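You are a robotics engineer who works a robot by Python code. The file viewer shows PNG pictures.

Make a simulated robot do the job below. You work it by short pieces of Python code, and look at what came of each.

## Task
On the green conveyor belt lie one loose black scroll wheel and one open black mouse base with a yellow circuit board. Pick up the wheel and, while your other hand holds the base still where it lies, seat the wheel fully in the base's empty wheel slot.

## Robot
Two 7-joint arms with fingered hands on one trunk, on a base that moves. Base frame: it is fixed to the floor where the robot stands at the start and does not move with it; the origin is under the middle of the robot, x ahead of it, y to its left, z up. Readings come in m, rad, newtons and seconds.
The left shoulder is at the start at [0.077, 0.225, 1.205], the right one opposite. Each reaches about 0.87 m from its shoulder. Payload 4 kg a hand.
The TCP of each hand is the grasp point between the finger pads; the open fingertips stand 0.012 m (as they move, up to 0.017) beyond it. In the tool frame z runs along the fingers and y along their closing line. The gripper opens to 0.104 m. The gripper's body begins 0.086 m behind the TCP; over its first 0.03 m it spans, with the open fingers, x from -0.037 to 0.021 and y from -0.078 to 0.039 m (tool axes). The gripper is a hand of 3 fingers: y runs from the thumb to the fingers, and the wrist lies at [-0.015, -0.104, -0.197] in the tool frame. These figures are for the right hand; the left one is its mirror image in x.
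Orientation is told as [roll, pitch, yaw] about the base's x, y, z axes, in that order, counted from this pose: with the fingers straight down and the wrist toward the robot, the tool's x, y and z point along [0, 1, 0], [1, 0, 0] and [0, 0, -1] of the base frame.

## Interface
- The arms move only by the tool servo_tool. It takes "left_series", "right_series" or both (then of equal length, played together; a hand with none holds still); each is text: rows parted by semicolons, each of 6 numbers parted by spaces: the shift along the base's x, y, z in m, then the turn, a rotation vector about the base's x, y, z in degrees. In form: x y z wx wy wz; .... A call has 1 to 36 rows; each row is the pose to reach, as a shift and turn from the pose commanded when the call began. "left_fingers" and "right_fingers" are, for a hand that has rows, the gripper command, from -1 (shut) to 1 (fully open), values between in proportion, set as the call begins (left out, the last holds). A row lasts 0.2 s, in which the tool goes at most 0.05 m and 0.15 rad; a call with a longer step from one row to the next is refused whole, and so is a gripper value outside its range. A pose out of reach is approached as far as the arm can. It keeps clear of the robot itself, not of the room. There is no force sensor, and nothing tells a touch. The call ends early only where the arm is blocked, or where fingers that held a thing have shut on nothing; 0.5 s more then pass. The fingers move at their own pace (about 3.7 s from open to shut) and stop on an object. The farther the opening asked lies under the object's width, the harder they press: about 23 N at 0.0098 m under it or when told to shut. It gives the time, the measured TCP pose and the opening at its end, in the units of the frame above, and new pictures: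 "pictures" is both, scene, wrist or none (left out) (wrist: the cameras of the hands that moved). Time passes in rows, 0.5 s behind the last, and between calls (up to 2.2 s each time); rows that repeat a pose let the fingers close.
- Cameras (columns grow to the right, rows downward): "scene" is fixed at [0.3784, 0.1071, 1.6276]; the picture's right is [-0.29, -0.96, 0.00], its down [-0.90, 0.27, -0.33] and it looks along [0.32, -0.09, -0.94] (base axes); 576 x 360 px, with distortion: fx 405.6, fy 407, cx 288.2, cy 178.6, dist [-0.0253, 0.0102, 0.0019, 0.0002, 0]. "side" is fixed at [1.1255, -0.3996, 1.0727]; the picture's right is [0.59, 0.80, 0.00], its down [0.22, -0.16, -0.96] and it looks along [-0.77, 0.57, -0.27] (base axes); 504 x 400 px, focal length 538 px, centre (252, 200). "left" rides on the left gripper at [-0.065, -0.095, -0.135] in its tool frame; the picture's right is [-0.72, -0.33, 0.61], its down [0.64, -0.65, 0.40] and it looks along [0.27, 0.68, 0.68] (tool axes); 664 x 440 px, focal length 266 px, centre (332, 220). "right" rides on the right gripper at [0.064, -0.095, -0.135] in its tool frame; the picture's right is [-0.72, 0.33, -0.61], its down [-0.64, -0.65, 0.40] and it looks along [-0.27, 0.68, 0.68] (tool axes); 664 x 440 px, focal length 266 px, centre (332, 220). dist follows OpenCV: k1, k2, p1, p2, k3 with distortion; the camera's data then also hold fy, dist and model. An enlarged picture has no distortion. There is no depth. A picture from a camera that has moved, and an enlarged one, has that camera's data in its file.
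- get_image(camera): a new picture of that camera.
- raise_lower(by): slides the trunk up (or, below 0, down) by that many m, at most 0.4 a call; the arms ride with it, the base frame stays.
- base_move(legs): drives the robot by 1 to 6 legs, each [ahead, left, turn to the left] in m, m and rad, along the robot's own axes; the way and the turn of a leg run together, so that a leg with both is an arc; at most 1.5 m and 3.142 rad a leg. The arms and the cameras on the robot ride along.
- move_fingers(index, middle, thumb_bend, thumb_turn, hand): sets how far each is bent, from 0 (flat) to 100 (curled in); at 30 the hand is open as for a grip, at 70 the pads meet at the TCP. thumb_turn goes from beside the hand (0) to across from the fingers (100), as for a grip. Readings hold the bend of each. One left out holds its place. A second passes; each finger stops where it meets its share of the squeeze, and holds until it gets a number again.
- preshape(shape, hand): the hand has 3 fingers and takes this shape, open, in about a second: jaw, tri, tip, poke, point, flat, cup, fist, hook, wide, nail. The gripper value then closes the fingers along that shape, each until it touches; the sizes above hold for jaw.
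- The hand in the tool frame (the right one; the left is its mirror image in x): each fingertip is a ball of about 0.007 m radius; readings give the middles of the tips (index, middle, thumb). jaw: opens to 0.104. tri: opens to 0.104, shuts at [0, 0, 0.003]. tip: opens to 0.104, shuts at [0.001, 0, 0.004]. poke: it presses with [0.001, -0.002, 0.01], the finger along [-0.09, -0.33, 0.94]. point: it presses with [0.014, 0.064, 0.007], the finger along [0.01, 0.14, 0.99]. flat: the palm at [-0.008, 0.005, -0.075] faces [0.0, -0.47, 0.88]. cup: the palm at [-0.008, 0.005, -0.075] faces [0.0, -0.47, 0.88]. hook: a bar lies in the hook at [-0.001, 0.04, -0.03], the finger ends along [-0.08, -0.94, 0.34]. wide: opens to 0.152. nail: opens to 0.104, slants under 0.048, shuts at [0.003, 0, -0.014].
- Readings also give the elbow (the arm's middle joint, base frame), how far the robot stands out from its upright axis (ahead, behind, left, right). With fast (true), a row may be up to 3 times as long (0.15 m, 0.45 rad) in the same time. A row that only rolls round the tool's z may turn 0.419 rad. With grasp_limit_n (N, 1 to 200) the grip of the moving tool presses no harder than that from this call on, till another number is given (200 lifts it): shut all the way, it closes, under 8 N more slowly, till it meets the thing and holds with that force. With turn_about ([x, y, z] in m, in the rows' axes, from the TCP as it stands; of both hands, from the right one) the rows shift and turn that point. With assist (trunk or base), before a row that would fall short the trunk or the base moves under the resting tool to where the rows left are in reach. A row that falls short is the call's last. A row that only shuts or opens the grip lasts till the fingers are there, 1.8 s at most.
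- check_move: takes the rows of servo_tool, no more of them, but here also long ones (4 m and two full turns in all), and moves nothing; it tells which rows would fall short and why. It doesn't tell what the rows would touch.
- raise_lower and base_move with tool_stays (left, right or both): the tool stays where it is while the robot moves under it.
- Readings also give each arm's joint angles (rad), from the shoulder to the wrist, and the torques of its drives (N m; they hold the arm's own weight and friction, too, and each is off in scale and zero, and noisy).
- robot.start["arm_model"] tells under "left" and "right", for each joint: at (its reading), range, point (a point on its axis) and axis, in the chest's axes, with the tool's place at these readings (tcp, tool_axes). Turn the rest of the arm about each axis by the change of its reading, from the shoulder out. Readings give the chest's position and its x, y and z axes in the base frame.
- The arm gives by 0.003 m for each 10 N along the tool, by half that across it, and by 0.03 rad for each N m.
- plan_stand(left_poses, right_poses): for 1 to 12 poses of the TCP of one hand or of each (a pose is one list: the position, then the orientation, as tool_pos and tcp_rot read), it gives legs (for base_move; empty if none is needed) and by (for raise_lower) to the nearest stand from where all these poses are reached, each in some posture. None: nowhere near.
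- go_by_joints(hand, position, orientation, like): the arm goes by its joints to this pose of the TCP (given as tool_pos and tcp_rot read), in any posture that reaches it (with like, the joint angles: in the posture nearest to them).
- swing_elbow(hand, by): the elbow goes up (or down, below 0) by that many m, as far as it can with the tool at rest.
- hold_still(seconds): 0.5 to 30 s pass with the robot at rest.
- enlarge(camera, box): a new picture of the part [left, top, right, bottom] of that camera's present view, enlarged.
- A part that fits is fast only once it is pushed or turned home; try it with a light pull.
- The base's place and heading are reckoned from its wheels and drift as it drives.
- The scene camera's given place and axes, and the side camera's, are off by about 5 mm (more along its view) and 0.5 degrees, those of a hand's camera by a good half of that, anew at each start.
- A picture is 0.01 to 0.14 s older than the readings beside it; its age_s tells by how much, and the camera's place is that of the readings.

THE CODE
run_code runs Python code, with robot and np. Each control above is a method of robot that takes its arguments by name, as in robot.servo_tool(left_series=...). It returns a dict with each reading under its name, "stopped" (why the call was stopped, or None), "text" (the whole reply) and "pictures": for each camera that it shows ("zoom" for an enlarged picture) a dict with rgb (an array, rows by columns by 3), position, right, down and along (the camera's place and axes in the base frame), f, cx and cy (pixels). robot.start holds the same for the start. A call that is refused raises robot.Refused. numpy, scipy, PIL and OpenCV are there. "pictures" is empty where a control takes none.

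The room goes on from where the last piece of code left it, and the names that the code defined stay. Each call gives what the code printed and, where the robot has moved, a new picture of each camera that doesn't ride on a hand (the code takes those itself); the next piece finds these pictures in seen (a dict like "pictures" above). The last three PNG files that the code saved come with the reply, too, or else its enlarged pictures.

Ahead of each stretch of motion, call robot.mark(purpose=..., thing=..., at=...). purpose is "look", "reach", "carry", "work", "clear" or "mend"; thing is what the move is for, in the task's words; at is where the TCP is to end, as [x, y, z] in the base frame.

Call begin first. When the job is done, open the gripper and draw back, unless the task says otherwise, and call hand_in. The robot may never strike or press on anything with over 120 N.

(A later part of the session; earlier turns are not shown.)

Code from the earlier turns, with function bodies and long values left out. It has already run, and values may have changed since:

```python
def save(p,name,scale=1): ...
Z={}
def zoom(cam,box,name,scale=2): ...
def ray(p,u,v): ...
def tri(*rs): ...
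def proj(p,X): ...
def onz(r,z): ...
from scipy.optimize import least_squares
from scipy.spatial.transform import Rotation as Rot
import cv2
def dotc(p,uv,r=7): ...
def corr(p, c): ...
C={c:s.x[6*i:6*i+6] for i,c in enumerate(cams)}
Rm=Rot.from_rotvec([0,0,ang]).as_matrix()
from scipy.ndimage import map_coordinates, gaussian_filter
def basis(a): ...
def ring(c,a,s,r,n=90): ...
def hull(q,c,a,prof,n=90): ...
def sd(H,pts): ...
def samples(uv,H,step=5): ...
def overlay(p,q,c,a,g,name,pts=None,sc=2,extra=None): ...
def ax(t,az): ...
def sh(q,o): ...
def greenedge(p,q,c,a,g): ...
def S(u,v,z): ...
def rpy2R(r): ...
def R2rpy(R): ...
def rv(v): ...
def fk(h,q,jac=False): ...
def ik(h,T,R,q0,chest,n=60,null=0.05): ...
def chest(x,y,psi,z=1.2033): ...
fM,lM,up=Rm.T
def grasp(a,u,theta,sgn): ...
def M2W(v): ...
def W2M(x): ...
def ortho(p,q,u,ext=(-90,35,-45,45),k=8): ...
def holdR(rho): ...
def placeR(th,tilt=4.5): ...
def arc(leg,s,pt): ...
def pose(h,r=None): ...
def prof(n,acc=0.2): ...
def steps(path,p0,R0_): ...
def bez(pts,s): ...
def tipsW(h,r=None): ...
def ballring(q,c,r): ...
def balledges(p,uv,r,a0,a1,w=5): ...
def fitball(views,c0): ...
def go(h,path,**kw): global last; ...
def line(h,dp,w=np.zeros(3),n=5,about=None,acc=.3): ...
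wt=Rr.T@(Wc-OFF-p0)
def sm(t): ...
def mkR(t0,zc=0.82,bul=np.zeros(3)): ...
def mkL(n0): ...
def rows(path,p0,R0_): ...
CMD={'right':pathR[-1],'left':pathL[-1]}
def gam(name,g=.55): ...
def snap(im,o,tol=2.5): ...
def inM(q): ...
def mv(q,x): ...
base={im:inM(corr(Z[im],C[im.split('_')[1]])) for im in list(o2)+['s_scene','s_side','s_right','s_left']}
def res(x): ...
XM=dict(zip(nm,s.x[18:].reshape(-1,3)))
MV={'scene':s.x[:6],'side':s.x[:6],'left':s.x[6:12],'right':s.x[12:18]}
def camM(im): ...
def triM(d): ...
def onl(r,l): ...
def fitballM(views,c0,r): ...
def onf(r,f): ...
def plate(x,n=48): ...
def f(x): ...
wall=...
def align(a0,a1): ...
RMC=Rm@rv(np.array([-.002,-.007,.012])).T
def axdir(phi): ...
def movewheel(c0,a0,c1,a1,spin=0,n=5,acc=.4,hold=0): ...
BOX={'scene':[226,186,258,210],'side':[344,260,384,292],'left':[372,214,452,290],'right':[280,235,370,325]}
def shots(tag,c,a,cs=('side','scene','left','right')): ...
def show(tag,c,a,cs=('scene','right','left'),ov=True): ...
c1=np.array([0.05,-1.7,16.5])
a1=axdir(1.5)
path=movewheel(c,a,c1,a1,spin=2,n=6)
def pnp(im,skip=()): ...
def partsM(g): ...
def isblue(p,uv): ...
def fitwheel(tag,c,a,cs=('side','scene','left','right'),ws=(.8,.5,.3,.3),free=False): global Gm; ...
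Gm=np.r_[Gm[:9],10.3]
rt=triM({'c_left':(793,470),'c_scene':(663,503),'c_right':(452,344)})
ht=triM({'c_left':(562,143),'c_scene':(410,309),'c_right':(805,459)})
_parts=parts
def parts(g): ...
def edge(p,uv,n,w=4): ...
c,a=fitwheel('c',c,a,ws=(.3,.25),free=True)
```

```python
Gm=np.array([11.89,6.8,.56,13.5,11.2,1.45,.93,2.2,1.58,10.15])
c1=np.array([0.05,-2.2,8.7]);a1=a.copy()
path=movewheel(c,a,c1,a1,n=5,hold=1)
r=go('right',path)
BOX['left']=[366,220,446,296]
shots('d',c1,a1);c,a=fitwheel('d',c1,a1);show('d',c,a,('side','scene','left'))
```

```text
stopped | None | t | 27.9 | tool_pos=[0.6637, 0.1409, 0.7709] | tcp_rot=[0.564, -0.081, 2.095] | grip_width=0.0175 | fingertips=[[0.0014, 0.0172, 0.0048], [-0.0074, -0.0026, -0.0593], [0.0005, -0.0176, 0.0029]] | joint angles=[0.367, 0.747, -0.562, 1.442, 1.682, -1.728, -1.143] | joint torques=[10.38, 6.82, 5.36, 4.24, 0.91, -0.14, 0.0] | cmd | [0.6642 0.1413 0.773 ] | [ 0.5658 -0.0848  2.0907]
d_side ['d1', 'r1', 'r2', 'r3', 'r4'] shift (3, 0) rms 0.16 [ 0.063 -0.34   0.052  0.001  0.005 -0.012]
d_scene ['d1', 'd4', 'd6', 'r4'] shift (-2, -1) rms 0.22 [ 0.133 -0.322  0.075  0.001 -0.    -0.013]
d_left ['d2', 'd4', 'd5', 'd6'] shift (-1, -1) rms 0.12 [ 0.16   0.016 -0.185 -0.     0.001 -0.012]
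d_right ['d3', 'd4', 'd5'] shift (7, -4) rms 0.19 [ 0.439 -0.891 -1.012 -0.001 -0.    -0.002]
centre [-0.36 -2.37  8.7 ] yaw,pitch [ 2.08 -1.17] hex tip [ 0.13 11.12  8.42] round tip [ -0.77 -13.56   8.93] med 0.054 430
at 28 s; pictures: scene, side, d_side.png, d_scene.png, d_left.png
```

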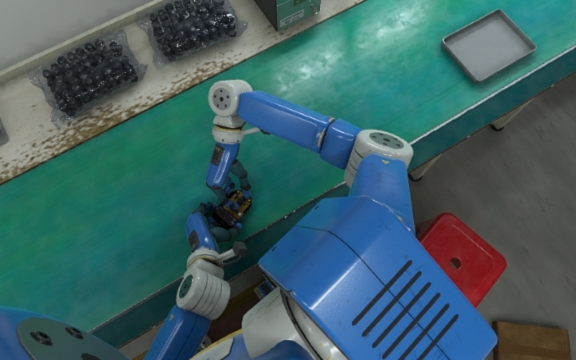

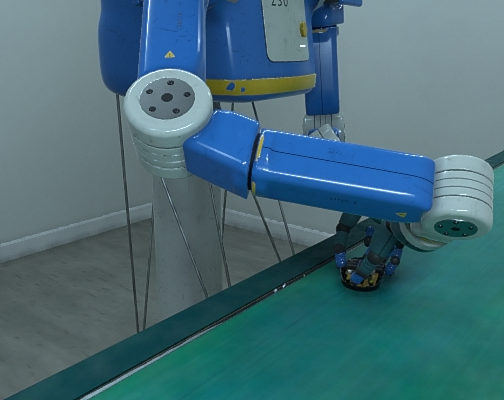

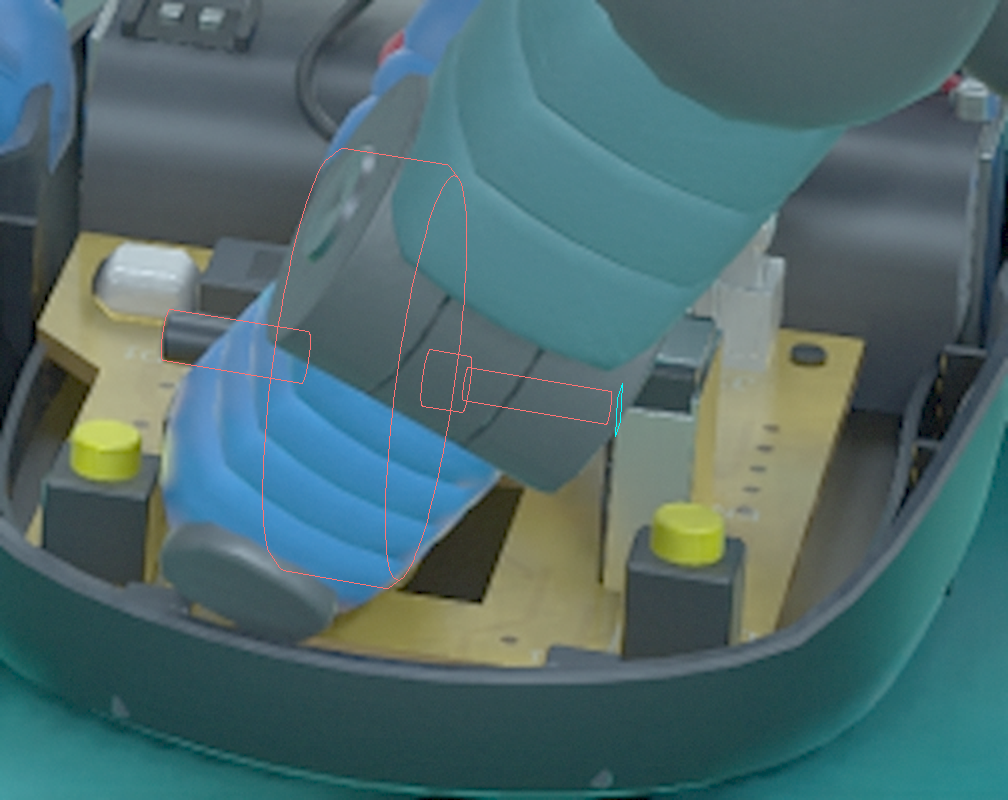

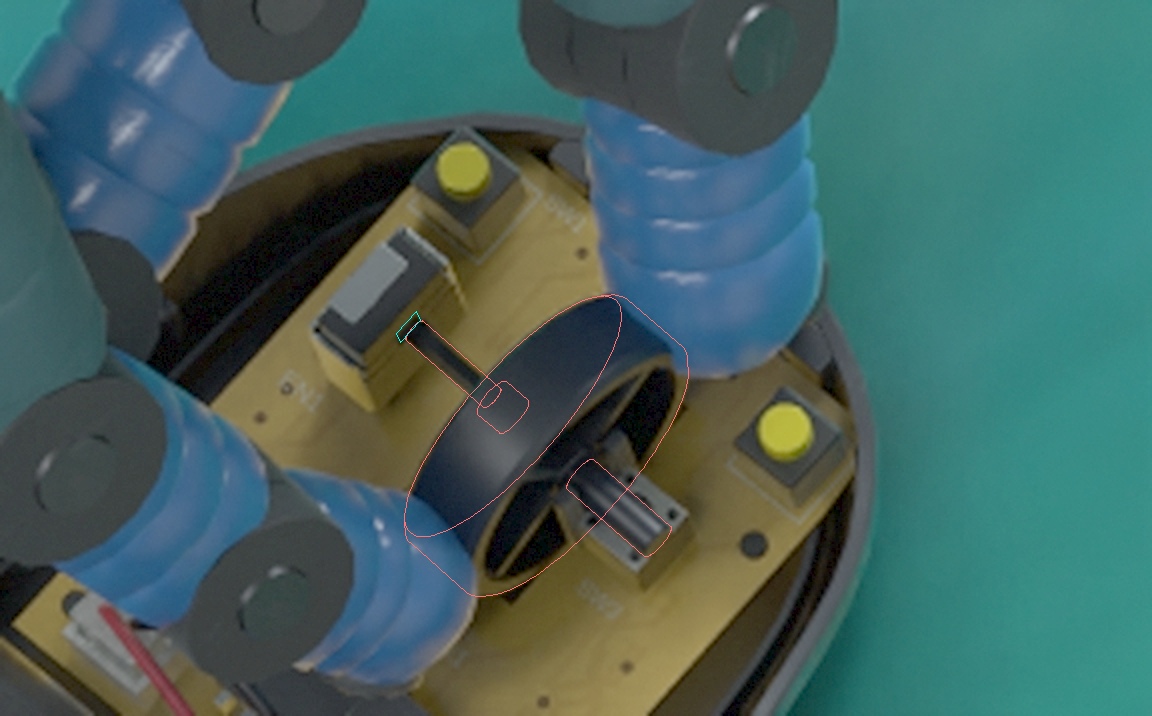

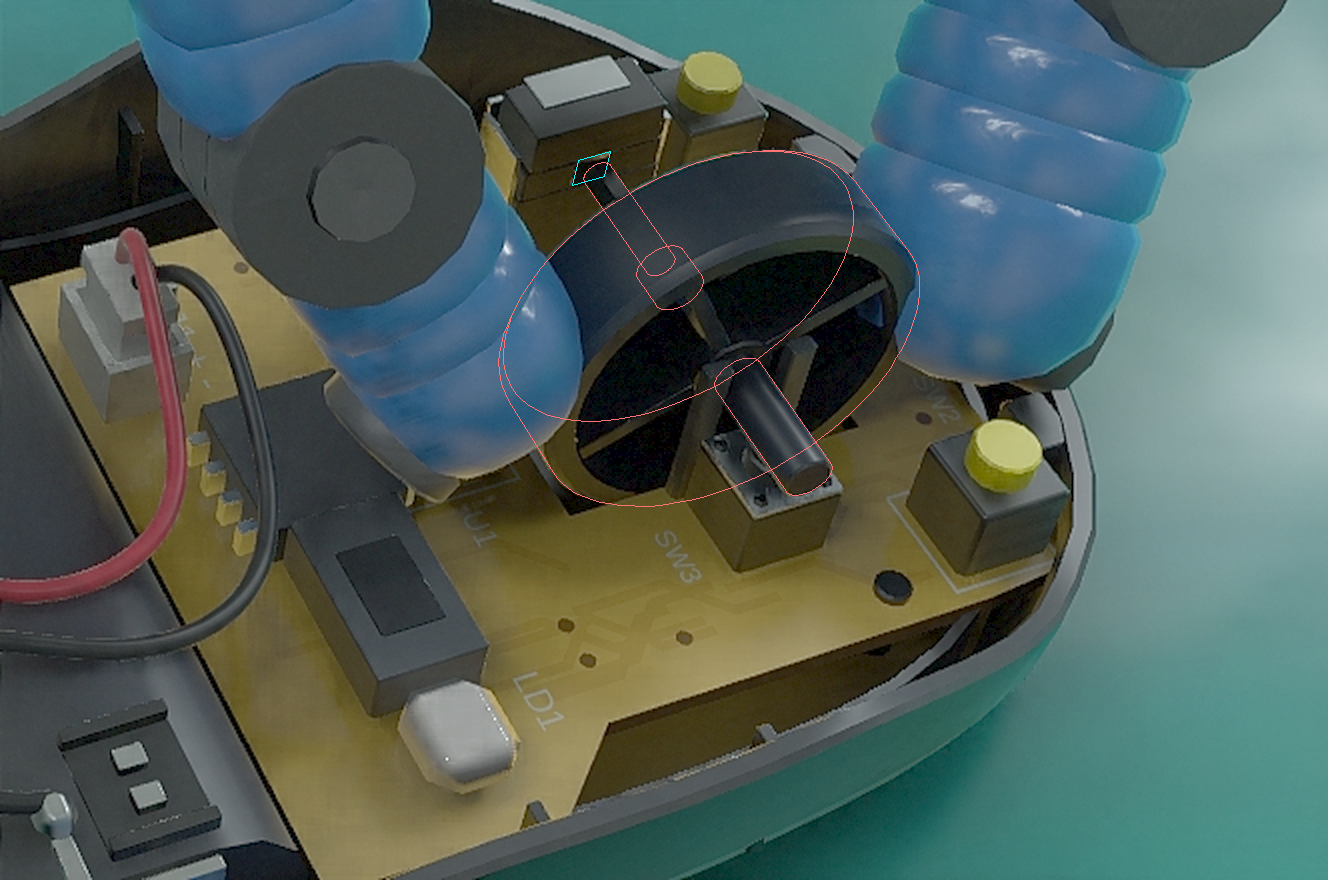

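```python
shots('d',c,a);c,a=fitwheel('d',c,a,ws=(.4,.3,.25))
zoom('left',[388,222,414,244],'t_left');zoom('scene',[232,191,244,201],'t_scene');gam('t_left',.45);gam('t_scene',.5);show('d',c,a,('right',))
```

```text
d_side ['d1', 'r1', 'r2', 'r3', 'r4'] shift (1, 0) rms 0.08 [ 0.023 -0.007  0.007  0.     0.001 -0.001]
d_scene ['d1', 'd4', 'd6', 'r4'] shift (-1, -1) rms 0.18 [-0.012 -0.035  0.103  0.001 -0.    -0.001]
d_left ['d2', 'd4', 'd5', 'd6'] shift (1, 0) rms 0.06 [ 0.034  0.027 -0.061 -0.     0.    -0.001]
d_right ['d3', 'd4', 'd5'] shift (0, 1) rms 0.12 [-0.035 -0.022 -0.044 -0.001  0.    -0.001]
centre [-0.36 -2.38  8.69] yaw,pitch [ 2.15 -1.16] hex tip [ 0.15 11.11  8.41] round tip [ -0.78 -13.57   8.91] med 0.048 426
t_left (440, 664, 3) 4248.8 -772.0 12.0
t_scene (358, 576, 3) 6353.3 1074.5 -92.3
at 28 s; pictures: t_left.png, t_scene.png, d_right.png
```

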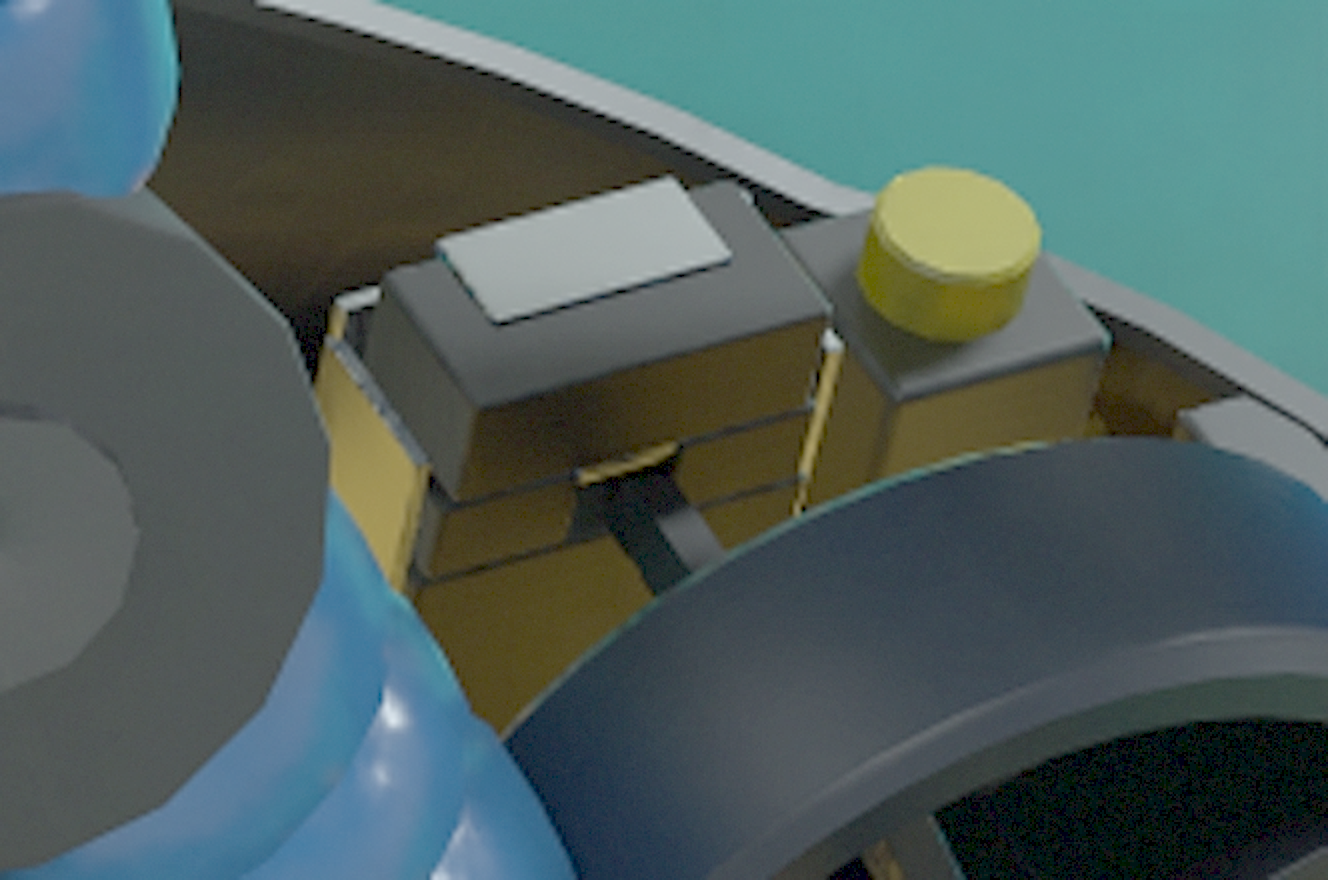

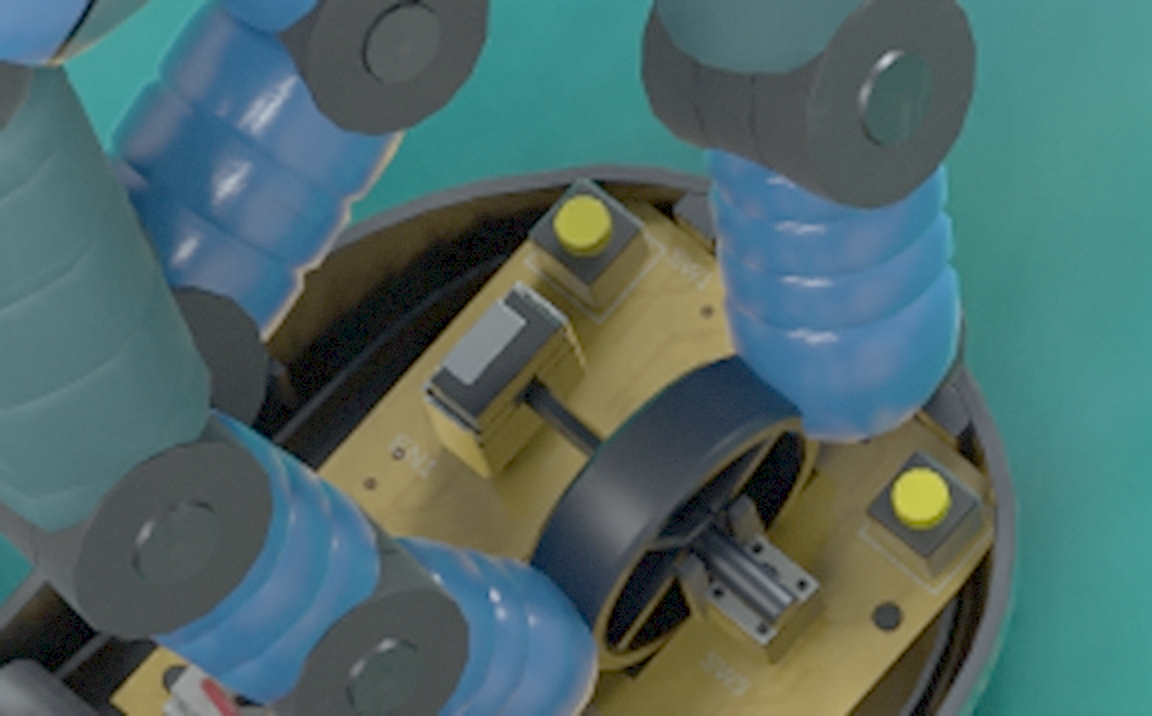

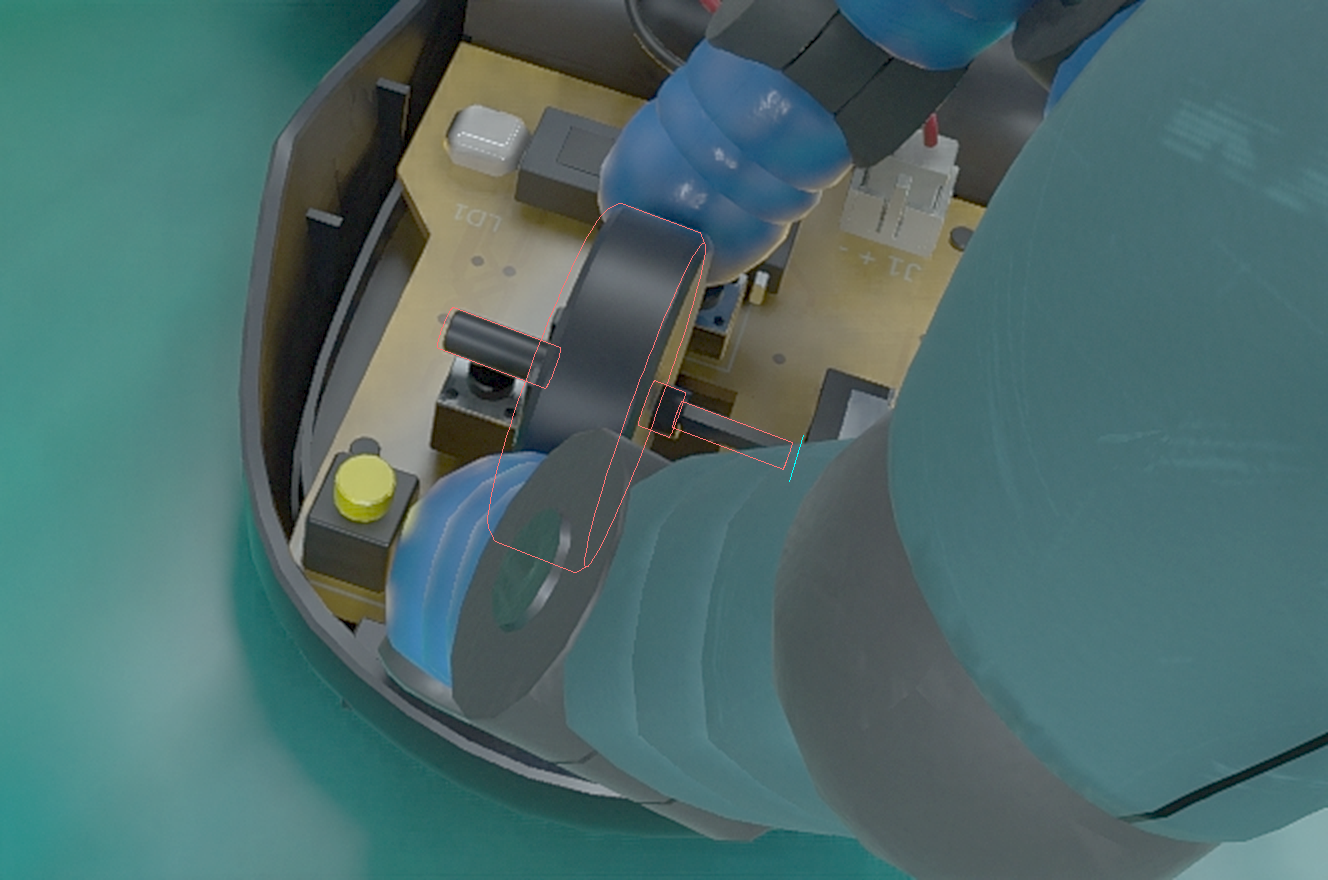

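```python
RMC=Rm@rv(np.array([-.002,-.005,-.001])).T
a1=np.array([np.radians(1.2),1,a[2]]);a1/=np.linalg.norm(a1)
c1=np.array([0.1,13.3,8.33])-a1*13.5
path=movewheel(c,a,c1,a1,n=4,hold=1)
robot.mark(purpose='work',thing='scroll wheel',at=[float(v) for v in path[-1][0]+lM*.002])
r=go('right',path)
shots('e',c1,a1);c,a=fitwheel('e',c1,a1,ws=(1.2,.8,.5,.3,.3));show('e',c,a,('scene','right','left'))
```

```text
stopped | None | t | 29.0 | tool_pos=[0.665, 0.1405, 0.7718] | tcp_rot=[0.561, -0.082, 2.105] | grip_width=0.0192 | fingertips=[[0.0014, 0.0172, 0.0048], [-0.0074, -0.0026, -0.0593], [0.0005, -0.0176, 0.0029]] | joint angles=[0.375, 0.744, -0.565, 1.433, 1.682, -1.735, -1.15] | joint torques=[9.9, 6.97, 5.63, 4.41, 0.82, -0.08, -0.01] | cmd | [0.6661 0.1424 0.7729] | [ 0.5657 -0.0851  2.1073]
e_side ['d1', 'd6', 'r1', 'r2', 'r3', 'r4'] shift (7, 0) rms 0.19 [ 0.19  -0.799 -0.034  0.01   0.001 -0.014]
e_scene ['d2', 'd4', 'd6'] shift (-3, -6) rms 0.15 [-0.293 -0.963 -0.125 -0.     0.    -0.014]
e_left ['d4', 'd5', 'd6'] shift (0, -9) rms 0.33 [-0.622 -0.816 -0.227  0.     0.    -0.001]
e_right ['d3', 'd4', 'd5', 'd6'] shift (5, 7) rms 0.31 [-0.153 -0.965  1.07  -0.001 -0.    -0.008]
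centre [-0.6  -1.39  9.09] yaw,pitch [ 0.53 -1.9 ] hex tip [-0.47 12.1   8.64] round tip [ -0.7  -12.58   9.46] med 0.069 443
at 29 s; pictures: scene, side, e_scene.png, e_right.png, e_left.png
```

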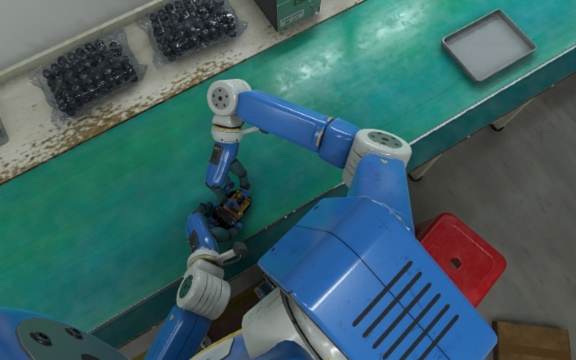

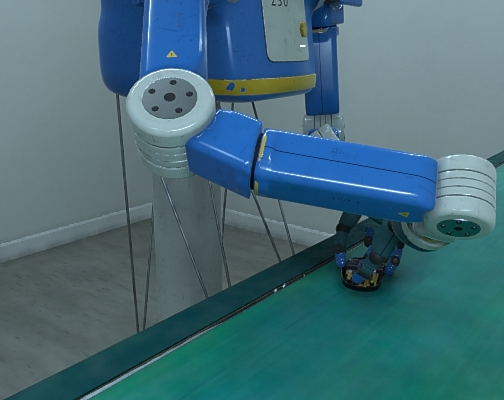

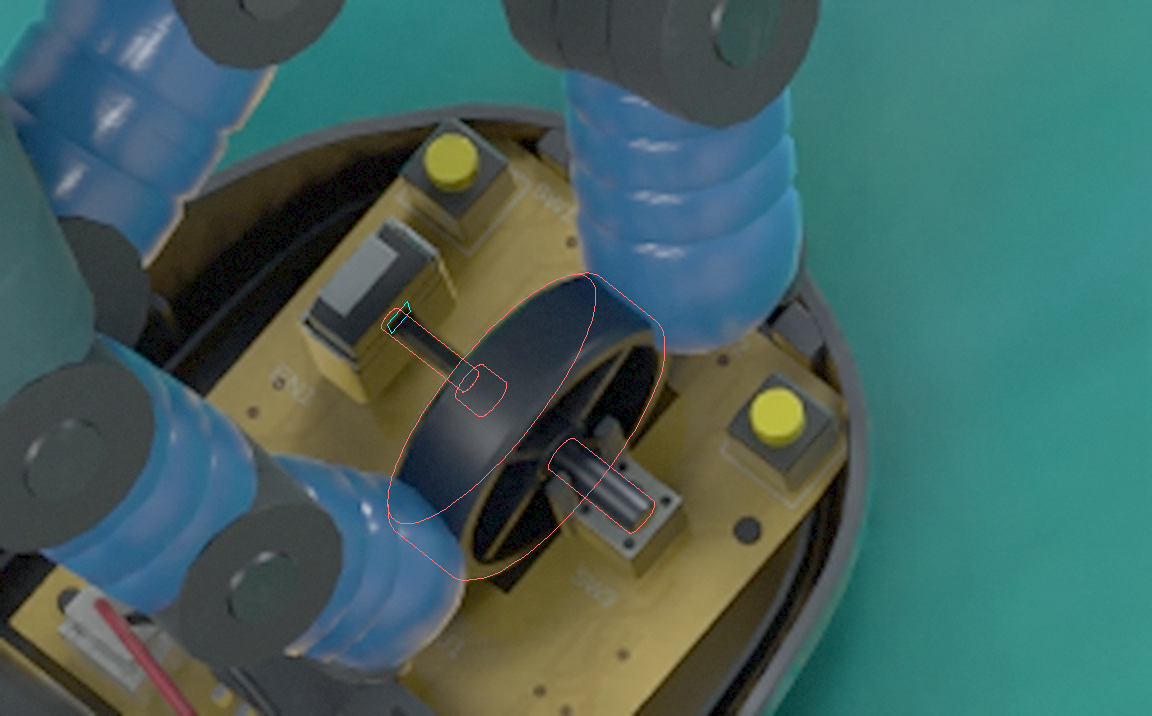

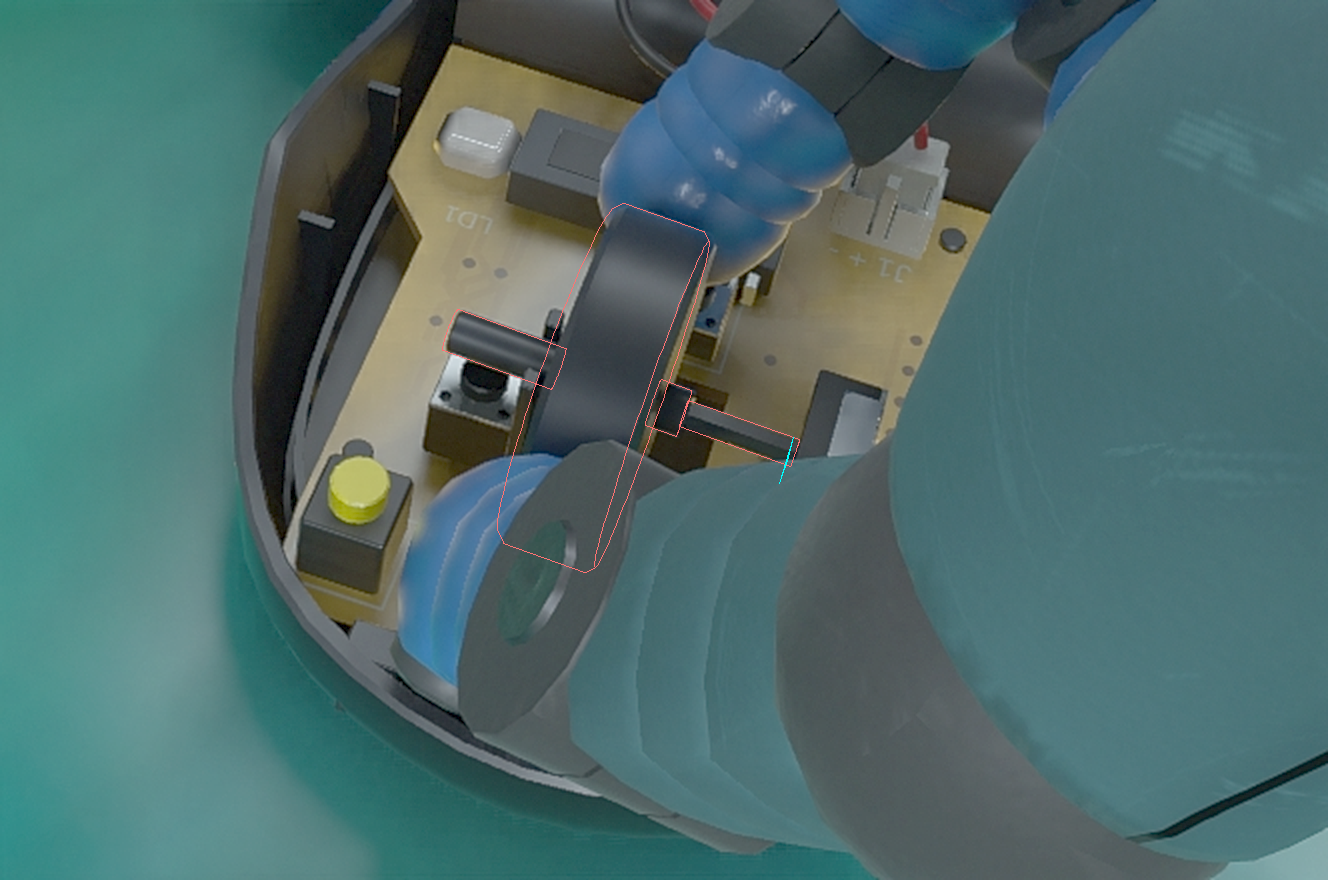

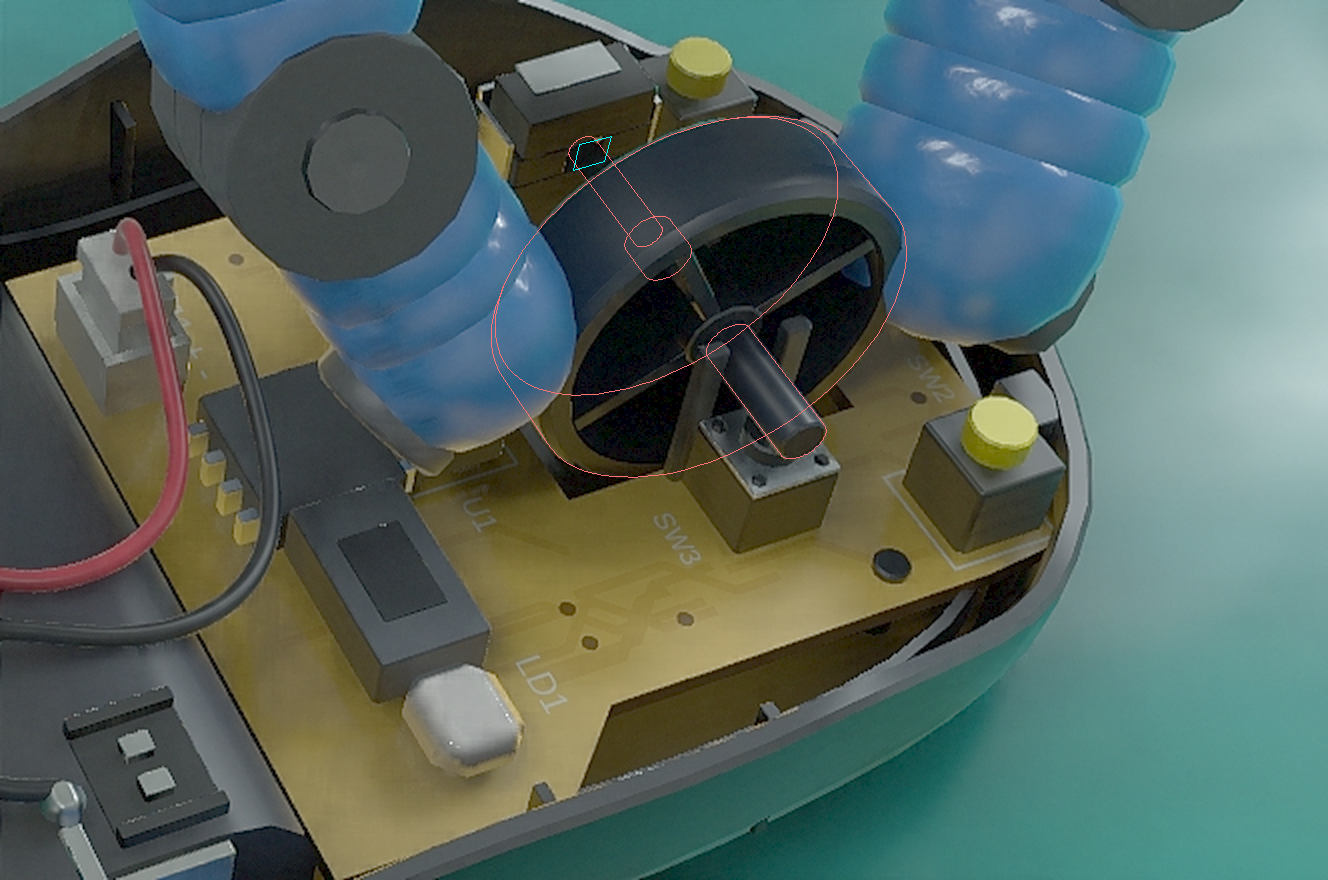

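```python
MV0={'scene':np.array([-0.3801,1.0901,-0.237,-0.0009,-0.0061,0.0057]),'left':np.array([-1.1825,-7.4669,0.1268,0.0003,-0.0073,0.0124]),'right':np.array([-0.4757,-7.7329,-1.3982,-0.0159,-0.0104,0.016])};MV0['side']=MV0['scene']
def cam0(im): return inM(corr(Z[im],C[im.split('_')[1]]))
FE=[XM[k] for k in XM if k[0] in 'dr']+[XM['sw1'],XM['sw2'],XM['encB'],XM['encF']]+[np.array(v,float) for v in [(-3,14,12.9),(3,14,12.9),(-3,16.4,12.9),(3,16.4,12.9),(4.9,-16.5,.4),(-14.5,-19.3,0),(-19.5,-23.5,0),(-34,22.3,0),(-34,-23.5,0),(-21,-14,3.2),(-27,-14,3.2),(-22,-12,3.2),(-26,-12,3.2),(-26,-6,3.2),(-3,-13,0),(3,-13,0),(-3,-13,5.8),(9,-17.8,0),(9,-12,0),(9,-17.8,5.6),(15,-17.8,5.6),(15,14,5.6),(15,20,5.6),(-28,6.5,3.1),(-29.5,18.5,.4),(-44,-17,11),(-44,-19.5,11),(-31,11,0),(-9.8,-6,0),(9.8,6,0),(-9.8,6,0),(19,13,1.5),(19,-11,1.5),(-9,-25,6),(-23,-25,6)]]
def patch(p,q,X_,qr,half,step):
    d=X_-qr['position'];d/=np.linalg.norm(d);e1=np.cross(qr['down'],d);e1/=np.linalg.norm(e1);e2=np.cross(d,e1)
    g=np.arange(-half,half+1)*step;A,B=np.meshgrid(g,g);uv=proj(q,X_+A[...,None]*e1+B[...,None]*e2)-.5
    h,w=p['rgb'].shape[:2]
    if uv.min()<0 or uv[...,0].max()>w-1 or uv[...,1].max()>h-1: return None,e1,e2
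    img=(255*(np.asarray(p['rgb']).astype('f4')/255+.004)**.55).astype('f4')
    return cv2.GaussianBlur(cv2.remap(img,uv[...,0].astype('f4'),uv[...,1].astype('f4'),cv2.INTER_CUBIC),(0,0),1),e1,e2
def track(im,q,refs,thr=.93):
    out=[]
    for X_ in FE:
        best=None
        for pr,qr in refs:
            T_,e1,e2=patch(pr,qr,X_,qr,14,.1);S_,_,_=patch(Z[im],q,X_,qr,30,.1)
            if T_ is None or S_ is None: continue
            gy,gx=np.gradient(T_.mean(2));ev=np.linalg.eigvalsh(np.array([[(gx*gx).mean(),(gx*gy).mean()],[(gx*gy).mean(),(gy*gy).mean()]]))
            if ev[0]<.8 or ev[0]<.12*ev[1]: continue
            m=cv2.matchTemplate(S_,T_,cv2.TM_CCOEFF_NORMED);j,i=np.unravel_index(m.argmax(),m.shape)
            if m[j,i]<thr or not(0<i<32 and 0<j<32): continue
            di=.5*(m[j,i-1]-m[j,i+1])/(m[j,i-1]-2*m[j,i]+m[j,i+1]);dj=.5*(m[j-1,i]-m[j+1,i])/(m[j-1,i]-2*m[j,i]+m[j+1,i])
            if best is None or m[j,i]>best[0]: best=(m[j,i],proj(q,X_+(i+di-16)*.1*e1+(j+dj-16)*.1*e2))
        if best: out.append((X_,best[1]))
    return out
REF={'scene':[(Z['s_scene'],base['s_scene']),(Z['a_scene'],mv(cam0('a_scene'),MV0['scene']))],'side':[(Z['s_side'],base['s_side']),(Z['a_side'],mv(cam0('a_side'),MV0['side']))],
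'left':[(Z['b_left'],mv(cam0('b_left'),MV0['left']))],'right':[(Z['a_right'],mv(cam0('a_right'),MV0['right']))]}
def locate(tag,groups=(('scene','side'),('left',),('right',)),addref=False):
    for gr in groups:
        x0=MV[gr[0]].copy()
        for it in range(2):
            O={n:track(f'{tag}_{n}',camM(f'{tag}_{n}'),REF[n]) for n in gr};Q0={n:cam0(f'{tag}_{n}') for n in gr}
            def f(x):
                r=[]
                for n,o in O.items():
                    if not o: continue
                    q=mv(Q0[n],x);r+=list(((proj(q,np.array([a_ for a_,_ in o]))-np.array([b_ for _,b_ in o]))*np.linalg.norm(q['position'])/q['f']/.03).ravel())
                return np.r_[r,(x-x0)/[2,2,2,.01,.01,.02]]
            s=least_squares(f,MV[gr[0]],x_scale=[1,1,1,.01,.01,.01],loss='soft_l1')
            for n in gr: MV[n]=s.x
        print(tag,gr,[len(o) for o in O.values()],'med',(np.median(abs(s.fun))*.03).round(3),s.x.round(4))
        if addref:
            for n in gr: REF[n].append((Z[f'{tag}_{n}'],camM(f'{tag}_{n}')))
MV={k:v.copy() for k,v in MV0.items()};HIST={}
for tag,ci in [('c',[.29,-2.63,16.17]),('d',[-.36,-2.38,8.69]),('e',[-.6,-1.39,9.09])]:
    locate(tag,addref=tag!='e');c,a=fitwheel(tag,np.array(ci),axdir(1.3),ws=(.7,.5,.3,.25));HIST[tag]=(c,a,dict(MV))
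zoom('left',[388,220,414,242],'t_left');zoom('right',[322,268,350,290],'t_right');gam('t_left',.45);gam('t_right',.5);show('e',c,a,('side',))
```

```text
c ('scene', 'side') [16, 15] med 0.022 [-0.3636  1.0527 -0.1789 -0.0003 -0.0067  0.005 ]
c ('left',) [12] med 0.009 [-1.2574 -7.5819  0.1031 -0.0007 -0.0085  0.012 ]
c ('right',) [7] med 0.017 [ 0.5262 -6.9708  0.0047 -0.011  -0.0049  0.0121]
centre [ 0.38 -2.53 15.98] yaw,pitch [ 0.06 -0.81] hex tip [ 0.39 10.97 15.79] round tip [  0.37 -13.73  16.14] med 0.048 492
d ('scene', 'side') [16, 17] med 0.014 [-0.216   0.7291 -0.138   0.004  -0.0021 -0.0083]
d ('left',) [23] med 0.011 [-1.2729 -7.7388  0.2357  0.0034 -0.0032  0.0005]
d ('right',) [11] med 0.027 [ 0.4527 -8.2754 -2.0712 -0.0256  0.0026 -0.0033]
centre [-0.32 -2.09  8.66] yaw,pitch [1.58 0.45] hex tip [ 0.06 11.4   8.77] round tip [ -0.62 -13.29   8.57] med 0.085 396
e ('scene', 'side') [22, 21] med 0.026 [-0.4649 -0.1323 -0.3319  0.0107  0.0008 -0.0229]
e ('left',) [33] med 0.019 [-1.833  -8.7801  0.0619  0.0085 -0.0005 -0.0165]
e ('right',) [24] med 0.022 [-0.0372 -9.4161 -1.4785 -0.0214  0.0069 -0.0188]
centre [-0.32 -1.65  9.13] yaw,pitch [ 1.3 -1.8] hex tip [-0.02 11.84  8.71] round tip [ -0.58 -12.84   9.49] med 0.057 390
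t_left (440, 664, 3) 4248.8 -772.0 44.0
t_right (440, 664, 3) 4248.8 268.0 -724.0
at 29 s; pictures: t_left.png, t_right.png, e_side.png
```

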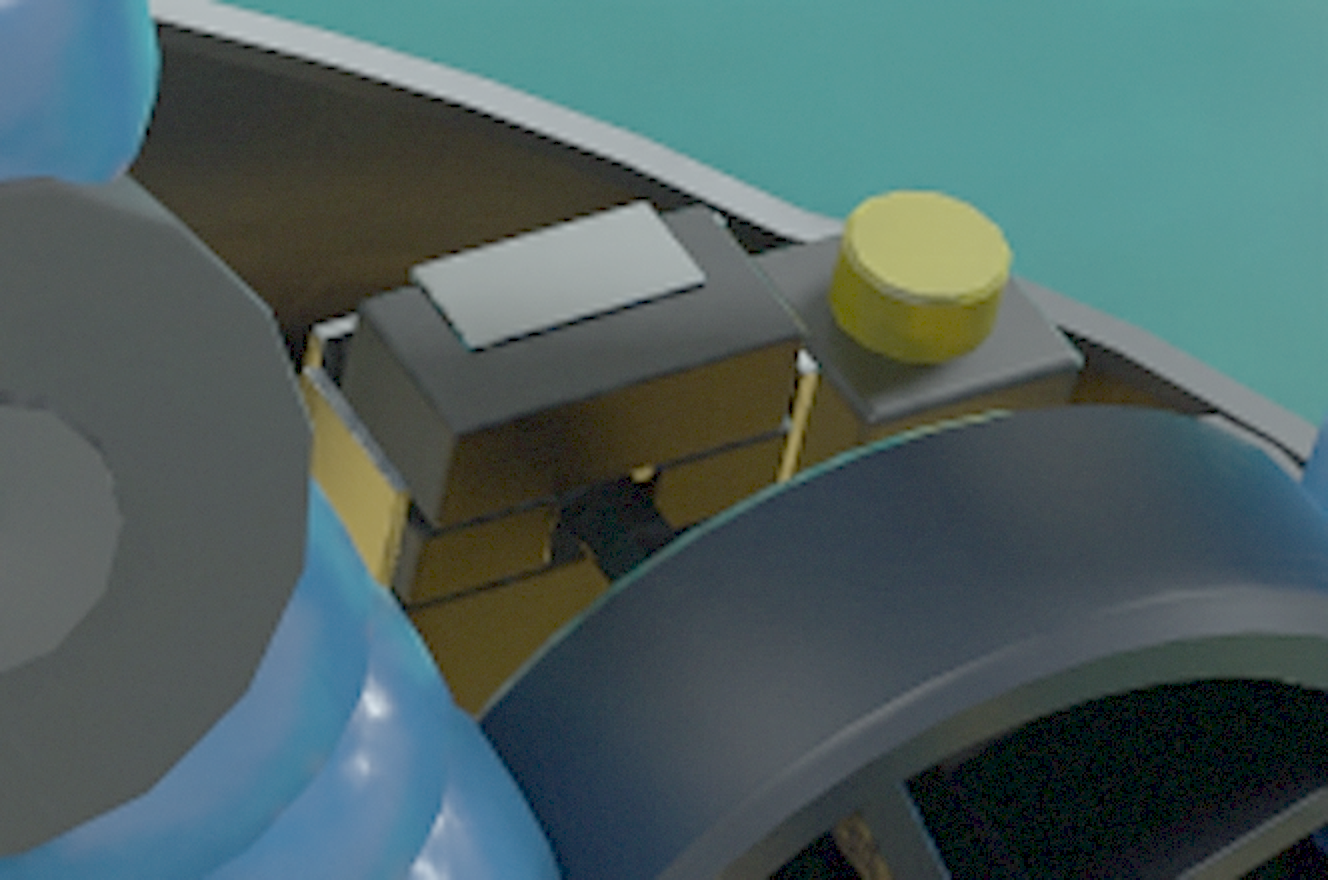

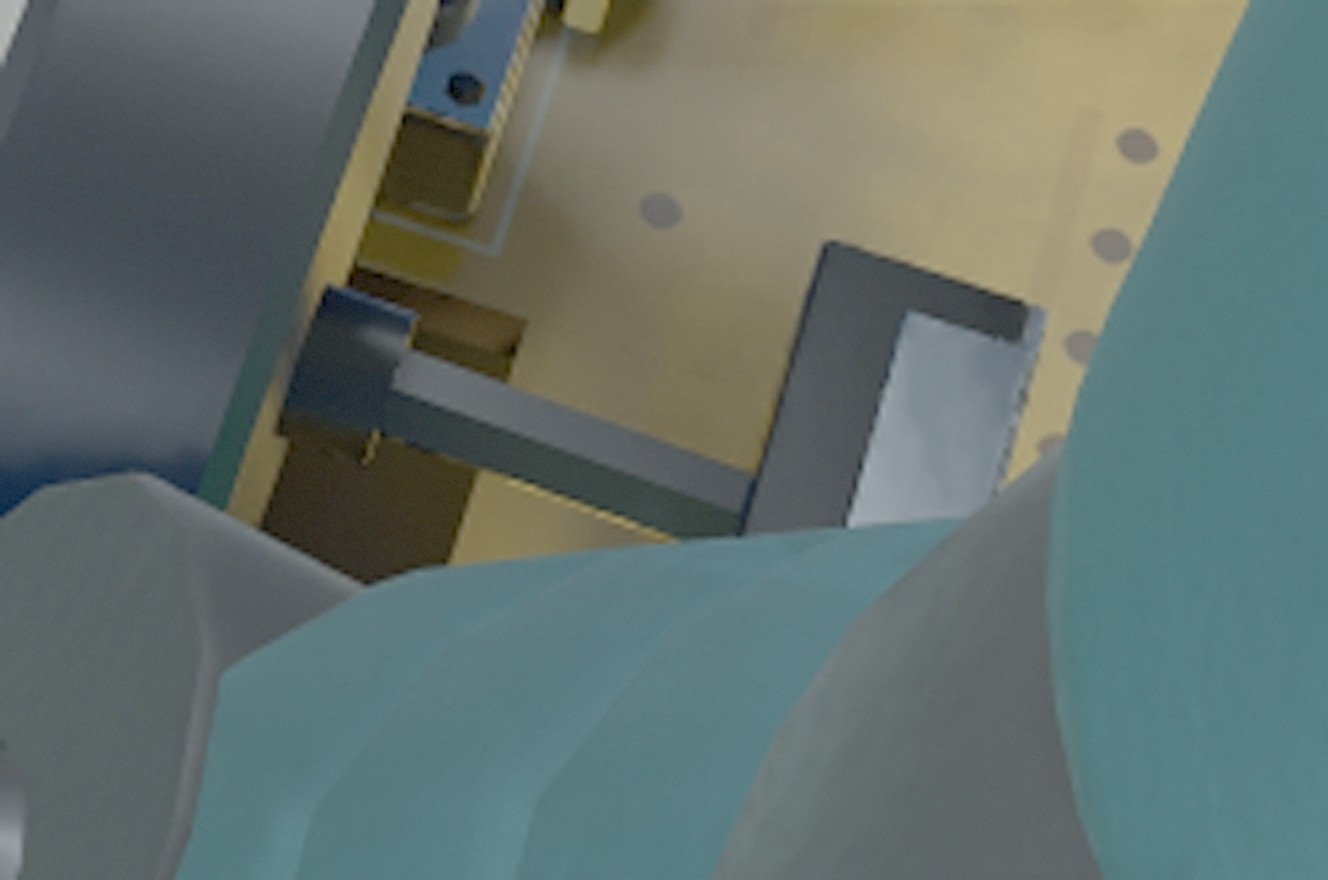

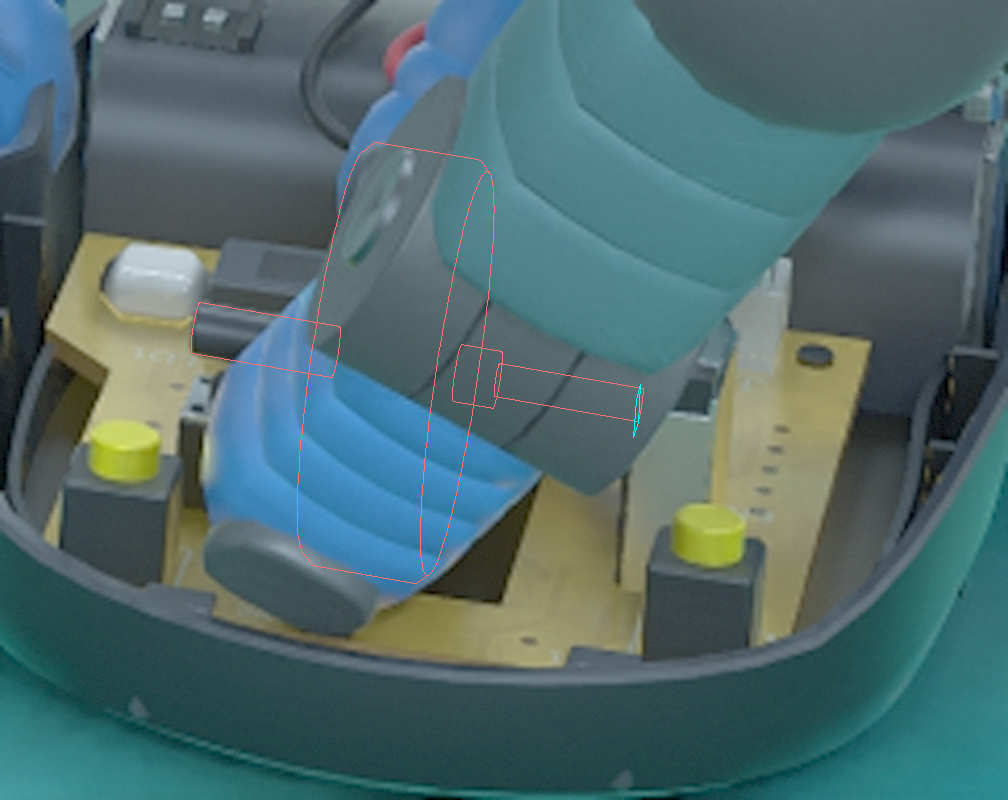

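```python
ref=None
for tag in 'cde':
    MV=dict(HIST[tag][2])
    if tag=='d':
        cc,aa=fitwheel('d',np.array([-.3,-2.38,8.69]),np.array([.03,.9993,-.02]),ws=(.3,.25,.25));HIST['d']=(cc,aa,dict(MV))
    cc,aa,_=HIST[tag];q=camM(tag+'_right');Rq=np.stack([q['right'],q['down'],q['along']],1)
    if ref is None: ref=(Rq.T@(cc-q['position']),Rq.T@aa)
    rigid=q['position']+Rq@ref[0];x=MV['scene'];tow=lambda v:rv(x[3:]).T@(v-x[:3])
    print(tag,'hand-fixed point, world',tow(rigid).round(2),'wheel world',tow(cc).round(2),'finger give',(cc-rigid).round(2),np.degrees(aa-Rq@ref[1]).round(2))
c,a,_=HIST['e']
q=camM('t_left')
for uv in [(556,497),(655,466),(549,564),(430,535),(410,607),(785,425)]: print(onl(ray(q,uv[0]/2,uv[1]/2),11.72).round(2))
for uv in [(575,497),(620,477),(641,483)]: print('hex',onl(ray(q,uv[0]/2,uv[1]/2),11.8).round(2))
q=camM('t_right')
for uv in [(755,476),(744,513),(408,348),(392,388),(383,437),(650,535)]: print('hex',onf(ray(q,uv[0]/2,uv[1]/2),0).round(2))
```

```text
c hand-fixed point, world [ 0.83 -3.59 16.16] wheel world [ 0.83 -3.59 16.16] finger give [ 0.  0. -0.] [-0. -0. -0.]
centre [-0.29 -2.35  8.63] yaw,pitch [ 2.21 -1.13] hex tip [ 0.23 11.13  8.36] round tip [ -0.72 -13.54   8.85] med 0.053 371
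d hand-fixed point, world [ 0.2  -2.58  7.65] wheel world [-0.03 -3.05  8.78] finger give [-0.24 -0.47  1.13] [ 1.35 -0.02  0.48]
e hand-fixed point, world [ 0.09 -1.31  7.74] wheel world [ 0.17 -1.41  9.48] finger give [ 0.08 -0.12  1.74] [ 0.08 -0.02 -0.49]
[-1.29 11.72  9.46]
[ 1.22 11.72  9.53]
[-1.06 11.72  7.2 ]
[-4.48 11.72  9.44]
[-4.6  11.72  7.14]
[ 4.54 11.72  9.62]
hex [-0.71 11.8   9.17]
hex [ 0.4 11.8  9.4]
hex [ 1.02 11.8   8.97]
hex [ 0.   11.6   9.04]
hex [ 0.   11.58  7.77]
hex [0.   4.12 9.79]
hex [-0.    3.98  8.38]
hex [0.   4.02 6.73]
hex [0.   9.84 6.17]
at 29 s; pictures: none, as the robot has not moved
```

```python
bi2=fitballM({'e_left':[(575,335),(567,378),(543,415),(500,440),(450,447)],'e_scene':[(464,580),(455,615),(425,650),(380,668),(450,530)],'e_right':[(599,188),(603,158),(605,215),(735,276),(762,262)]},c+[-17,0,3],7.0)
bt2=fitballM({'e_left':[(895,322),(930,338),(985,340),(1030,328),(1075,295),(1098,260)],'e_scene':[(680,350),(715,350),(755,332),(790,292),(803,255)],'e_side':[(203,430),(206,500),(410,595),(450,565)],'e_right':[(399,580),(402,630),(412,520)]},c+[17,0,2],7.7)
print(bi2,bi2[0]-c);print(bt2,bt2[0]-c)
bi3=fitballM({'d_left':[(582,360),(575,400),(552,440),(508,468),(460,479)],'d_scene':[(476,600),(467,635),(437,668),(392,685),(462,550)],'d_right':[(599,190),(603,160),(605,217),(735,278),(762,264)]},c+[-17,0,3],7.0)
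I=bi2[0];print('index-sw4',np.hypot(max(0,np.linalg.norm(I[:2]-XM['sw4'][:2])-1.75),I[2]-4.41)-7,'ball-wall',np.linalg.norm(wall-bt2[0],axis=1).min()-7.7)
show('e',c,a,('left',),ov=False);zoom('side',[348,275,370,292],'t_side');gam('t_side',.5)
```

```text
(array([-16.6077,  -0.3023,  12.1723]), array([ 0.05,  0.14,  0.16, -0.06, -0.21,  0.07,  0.14,  0.1 ,  0.06, -0.27, -0.03, -0.05, -0.12, -0.02,  0.14])) [-16.2857   1.3469   3.0384]
(array([17.5292, -2.3118, 10.3374]), array([-0.05, -0.03, -0.23, -0.22, -0.16, -0.03,  0.09,  0.19,  0.13,  0.15,  0.33, -0.07, -0.11,  0.15,  0.13, -0.09,  0.07,  0.25])) [17.8512 -0.6626  1.2036]
index-sw4 0.7749616148873857 ball-wall 2.0310974709536174
t_side (400, 504, 3) 8616.1 -1460.0 -1136.0
at 29 s; pictures: e_left.png, t_side.png
```

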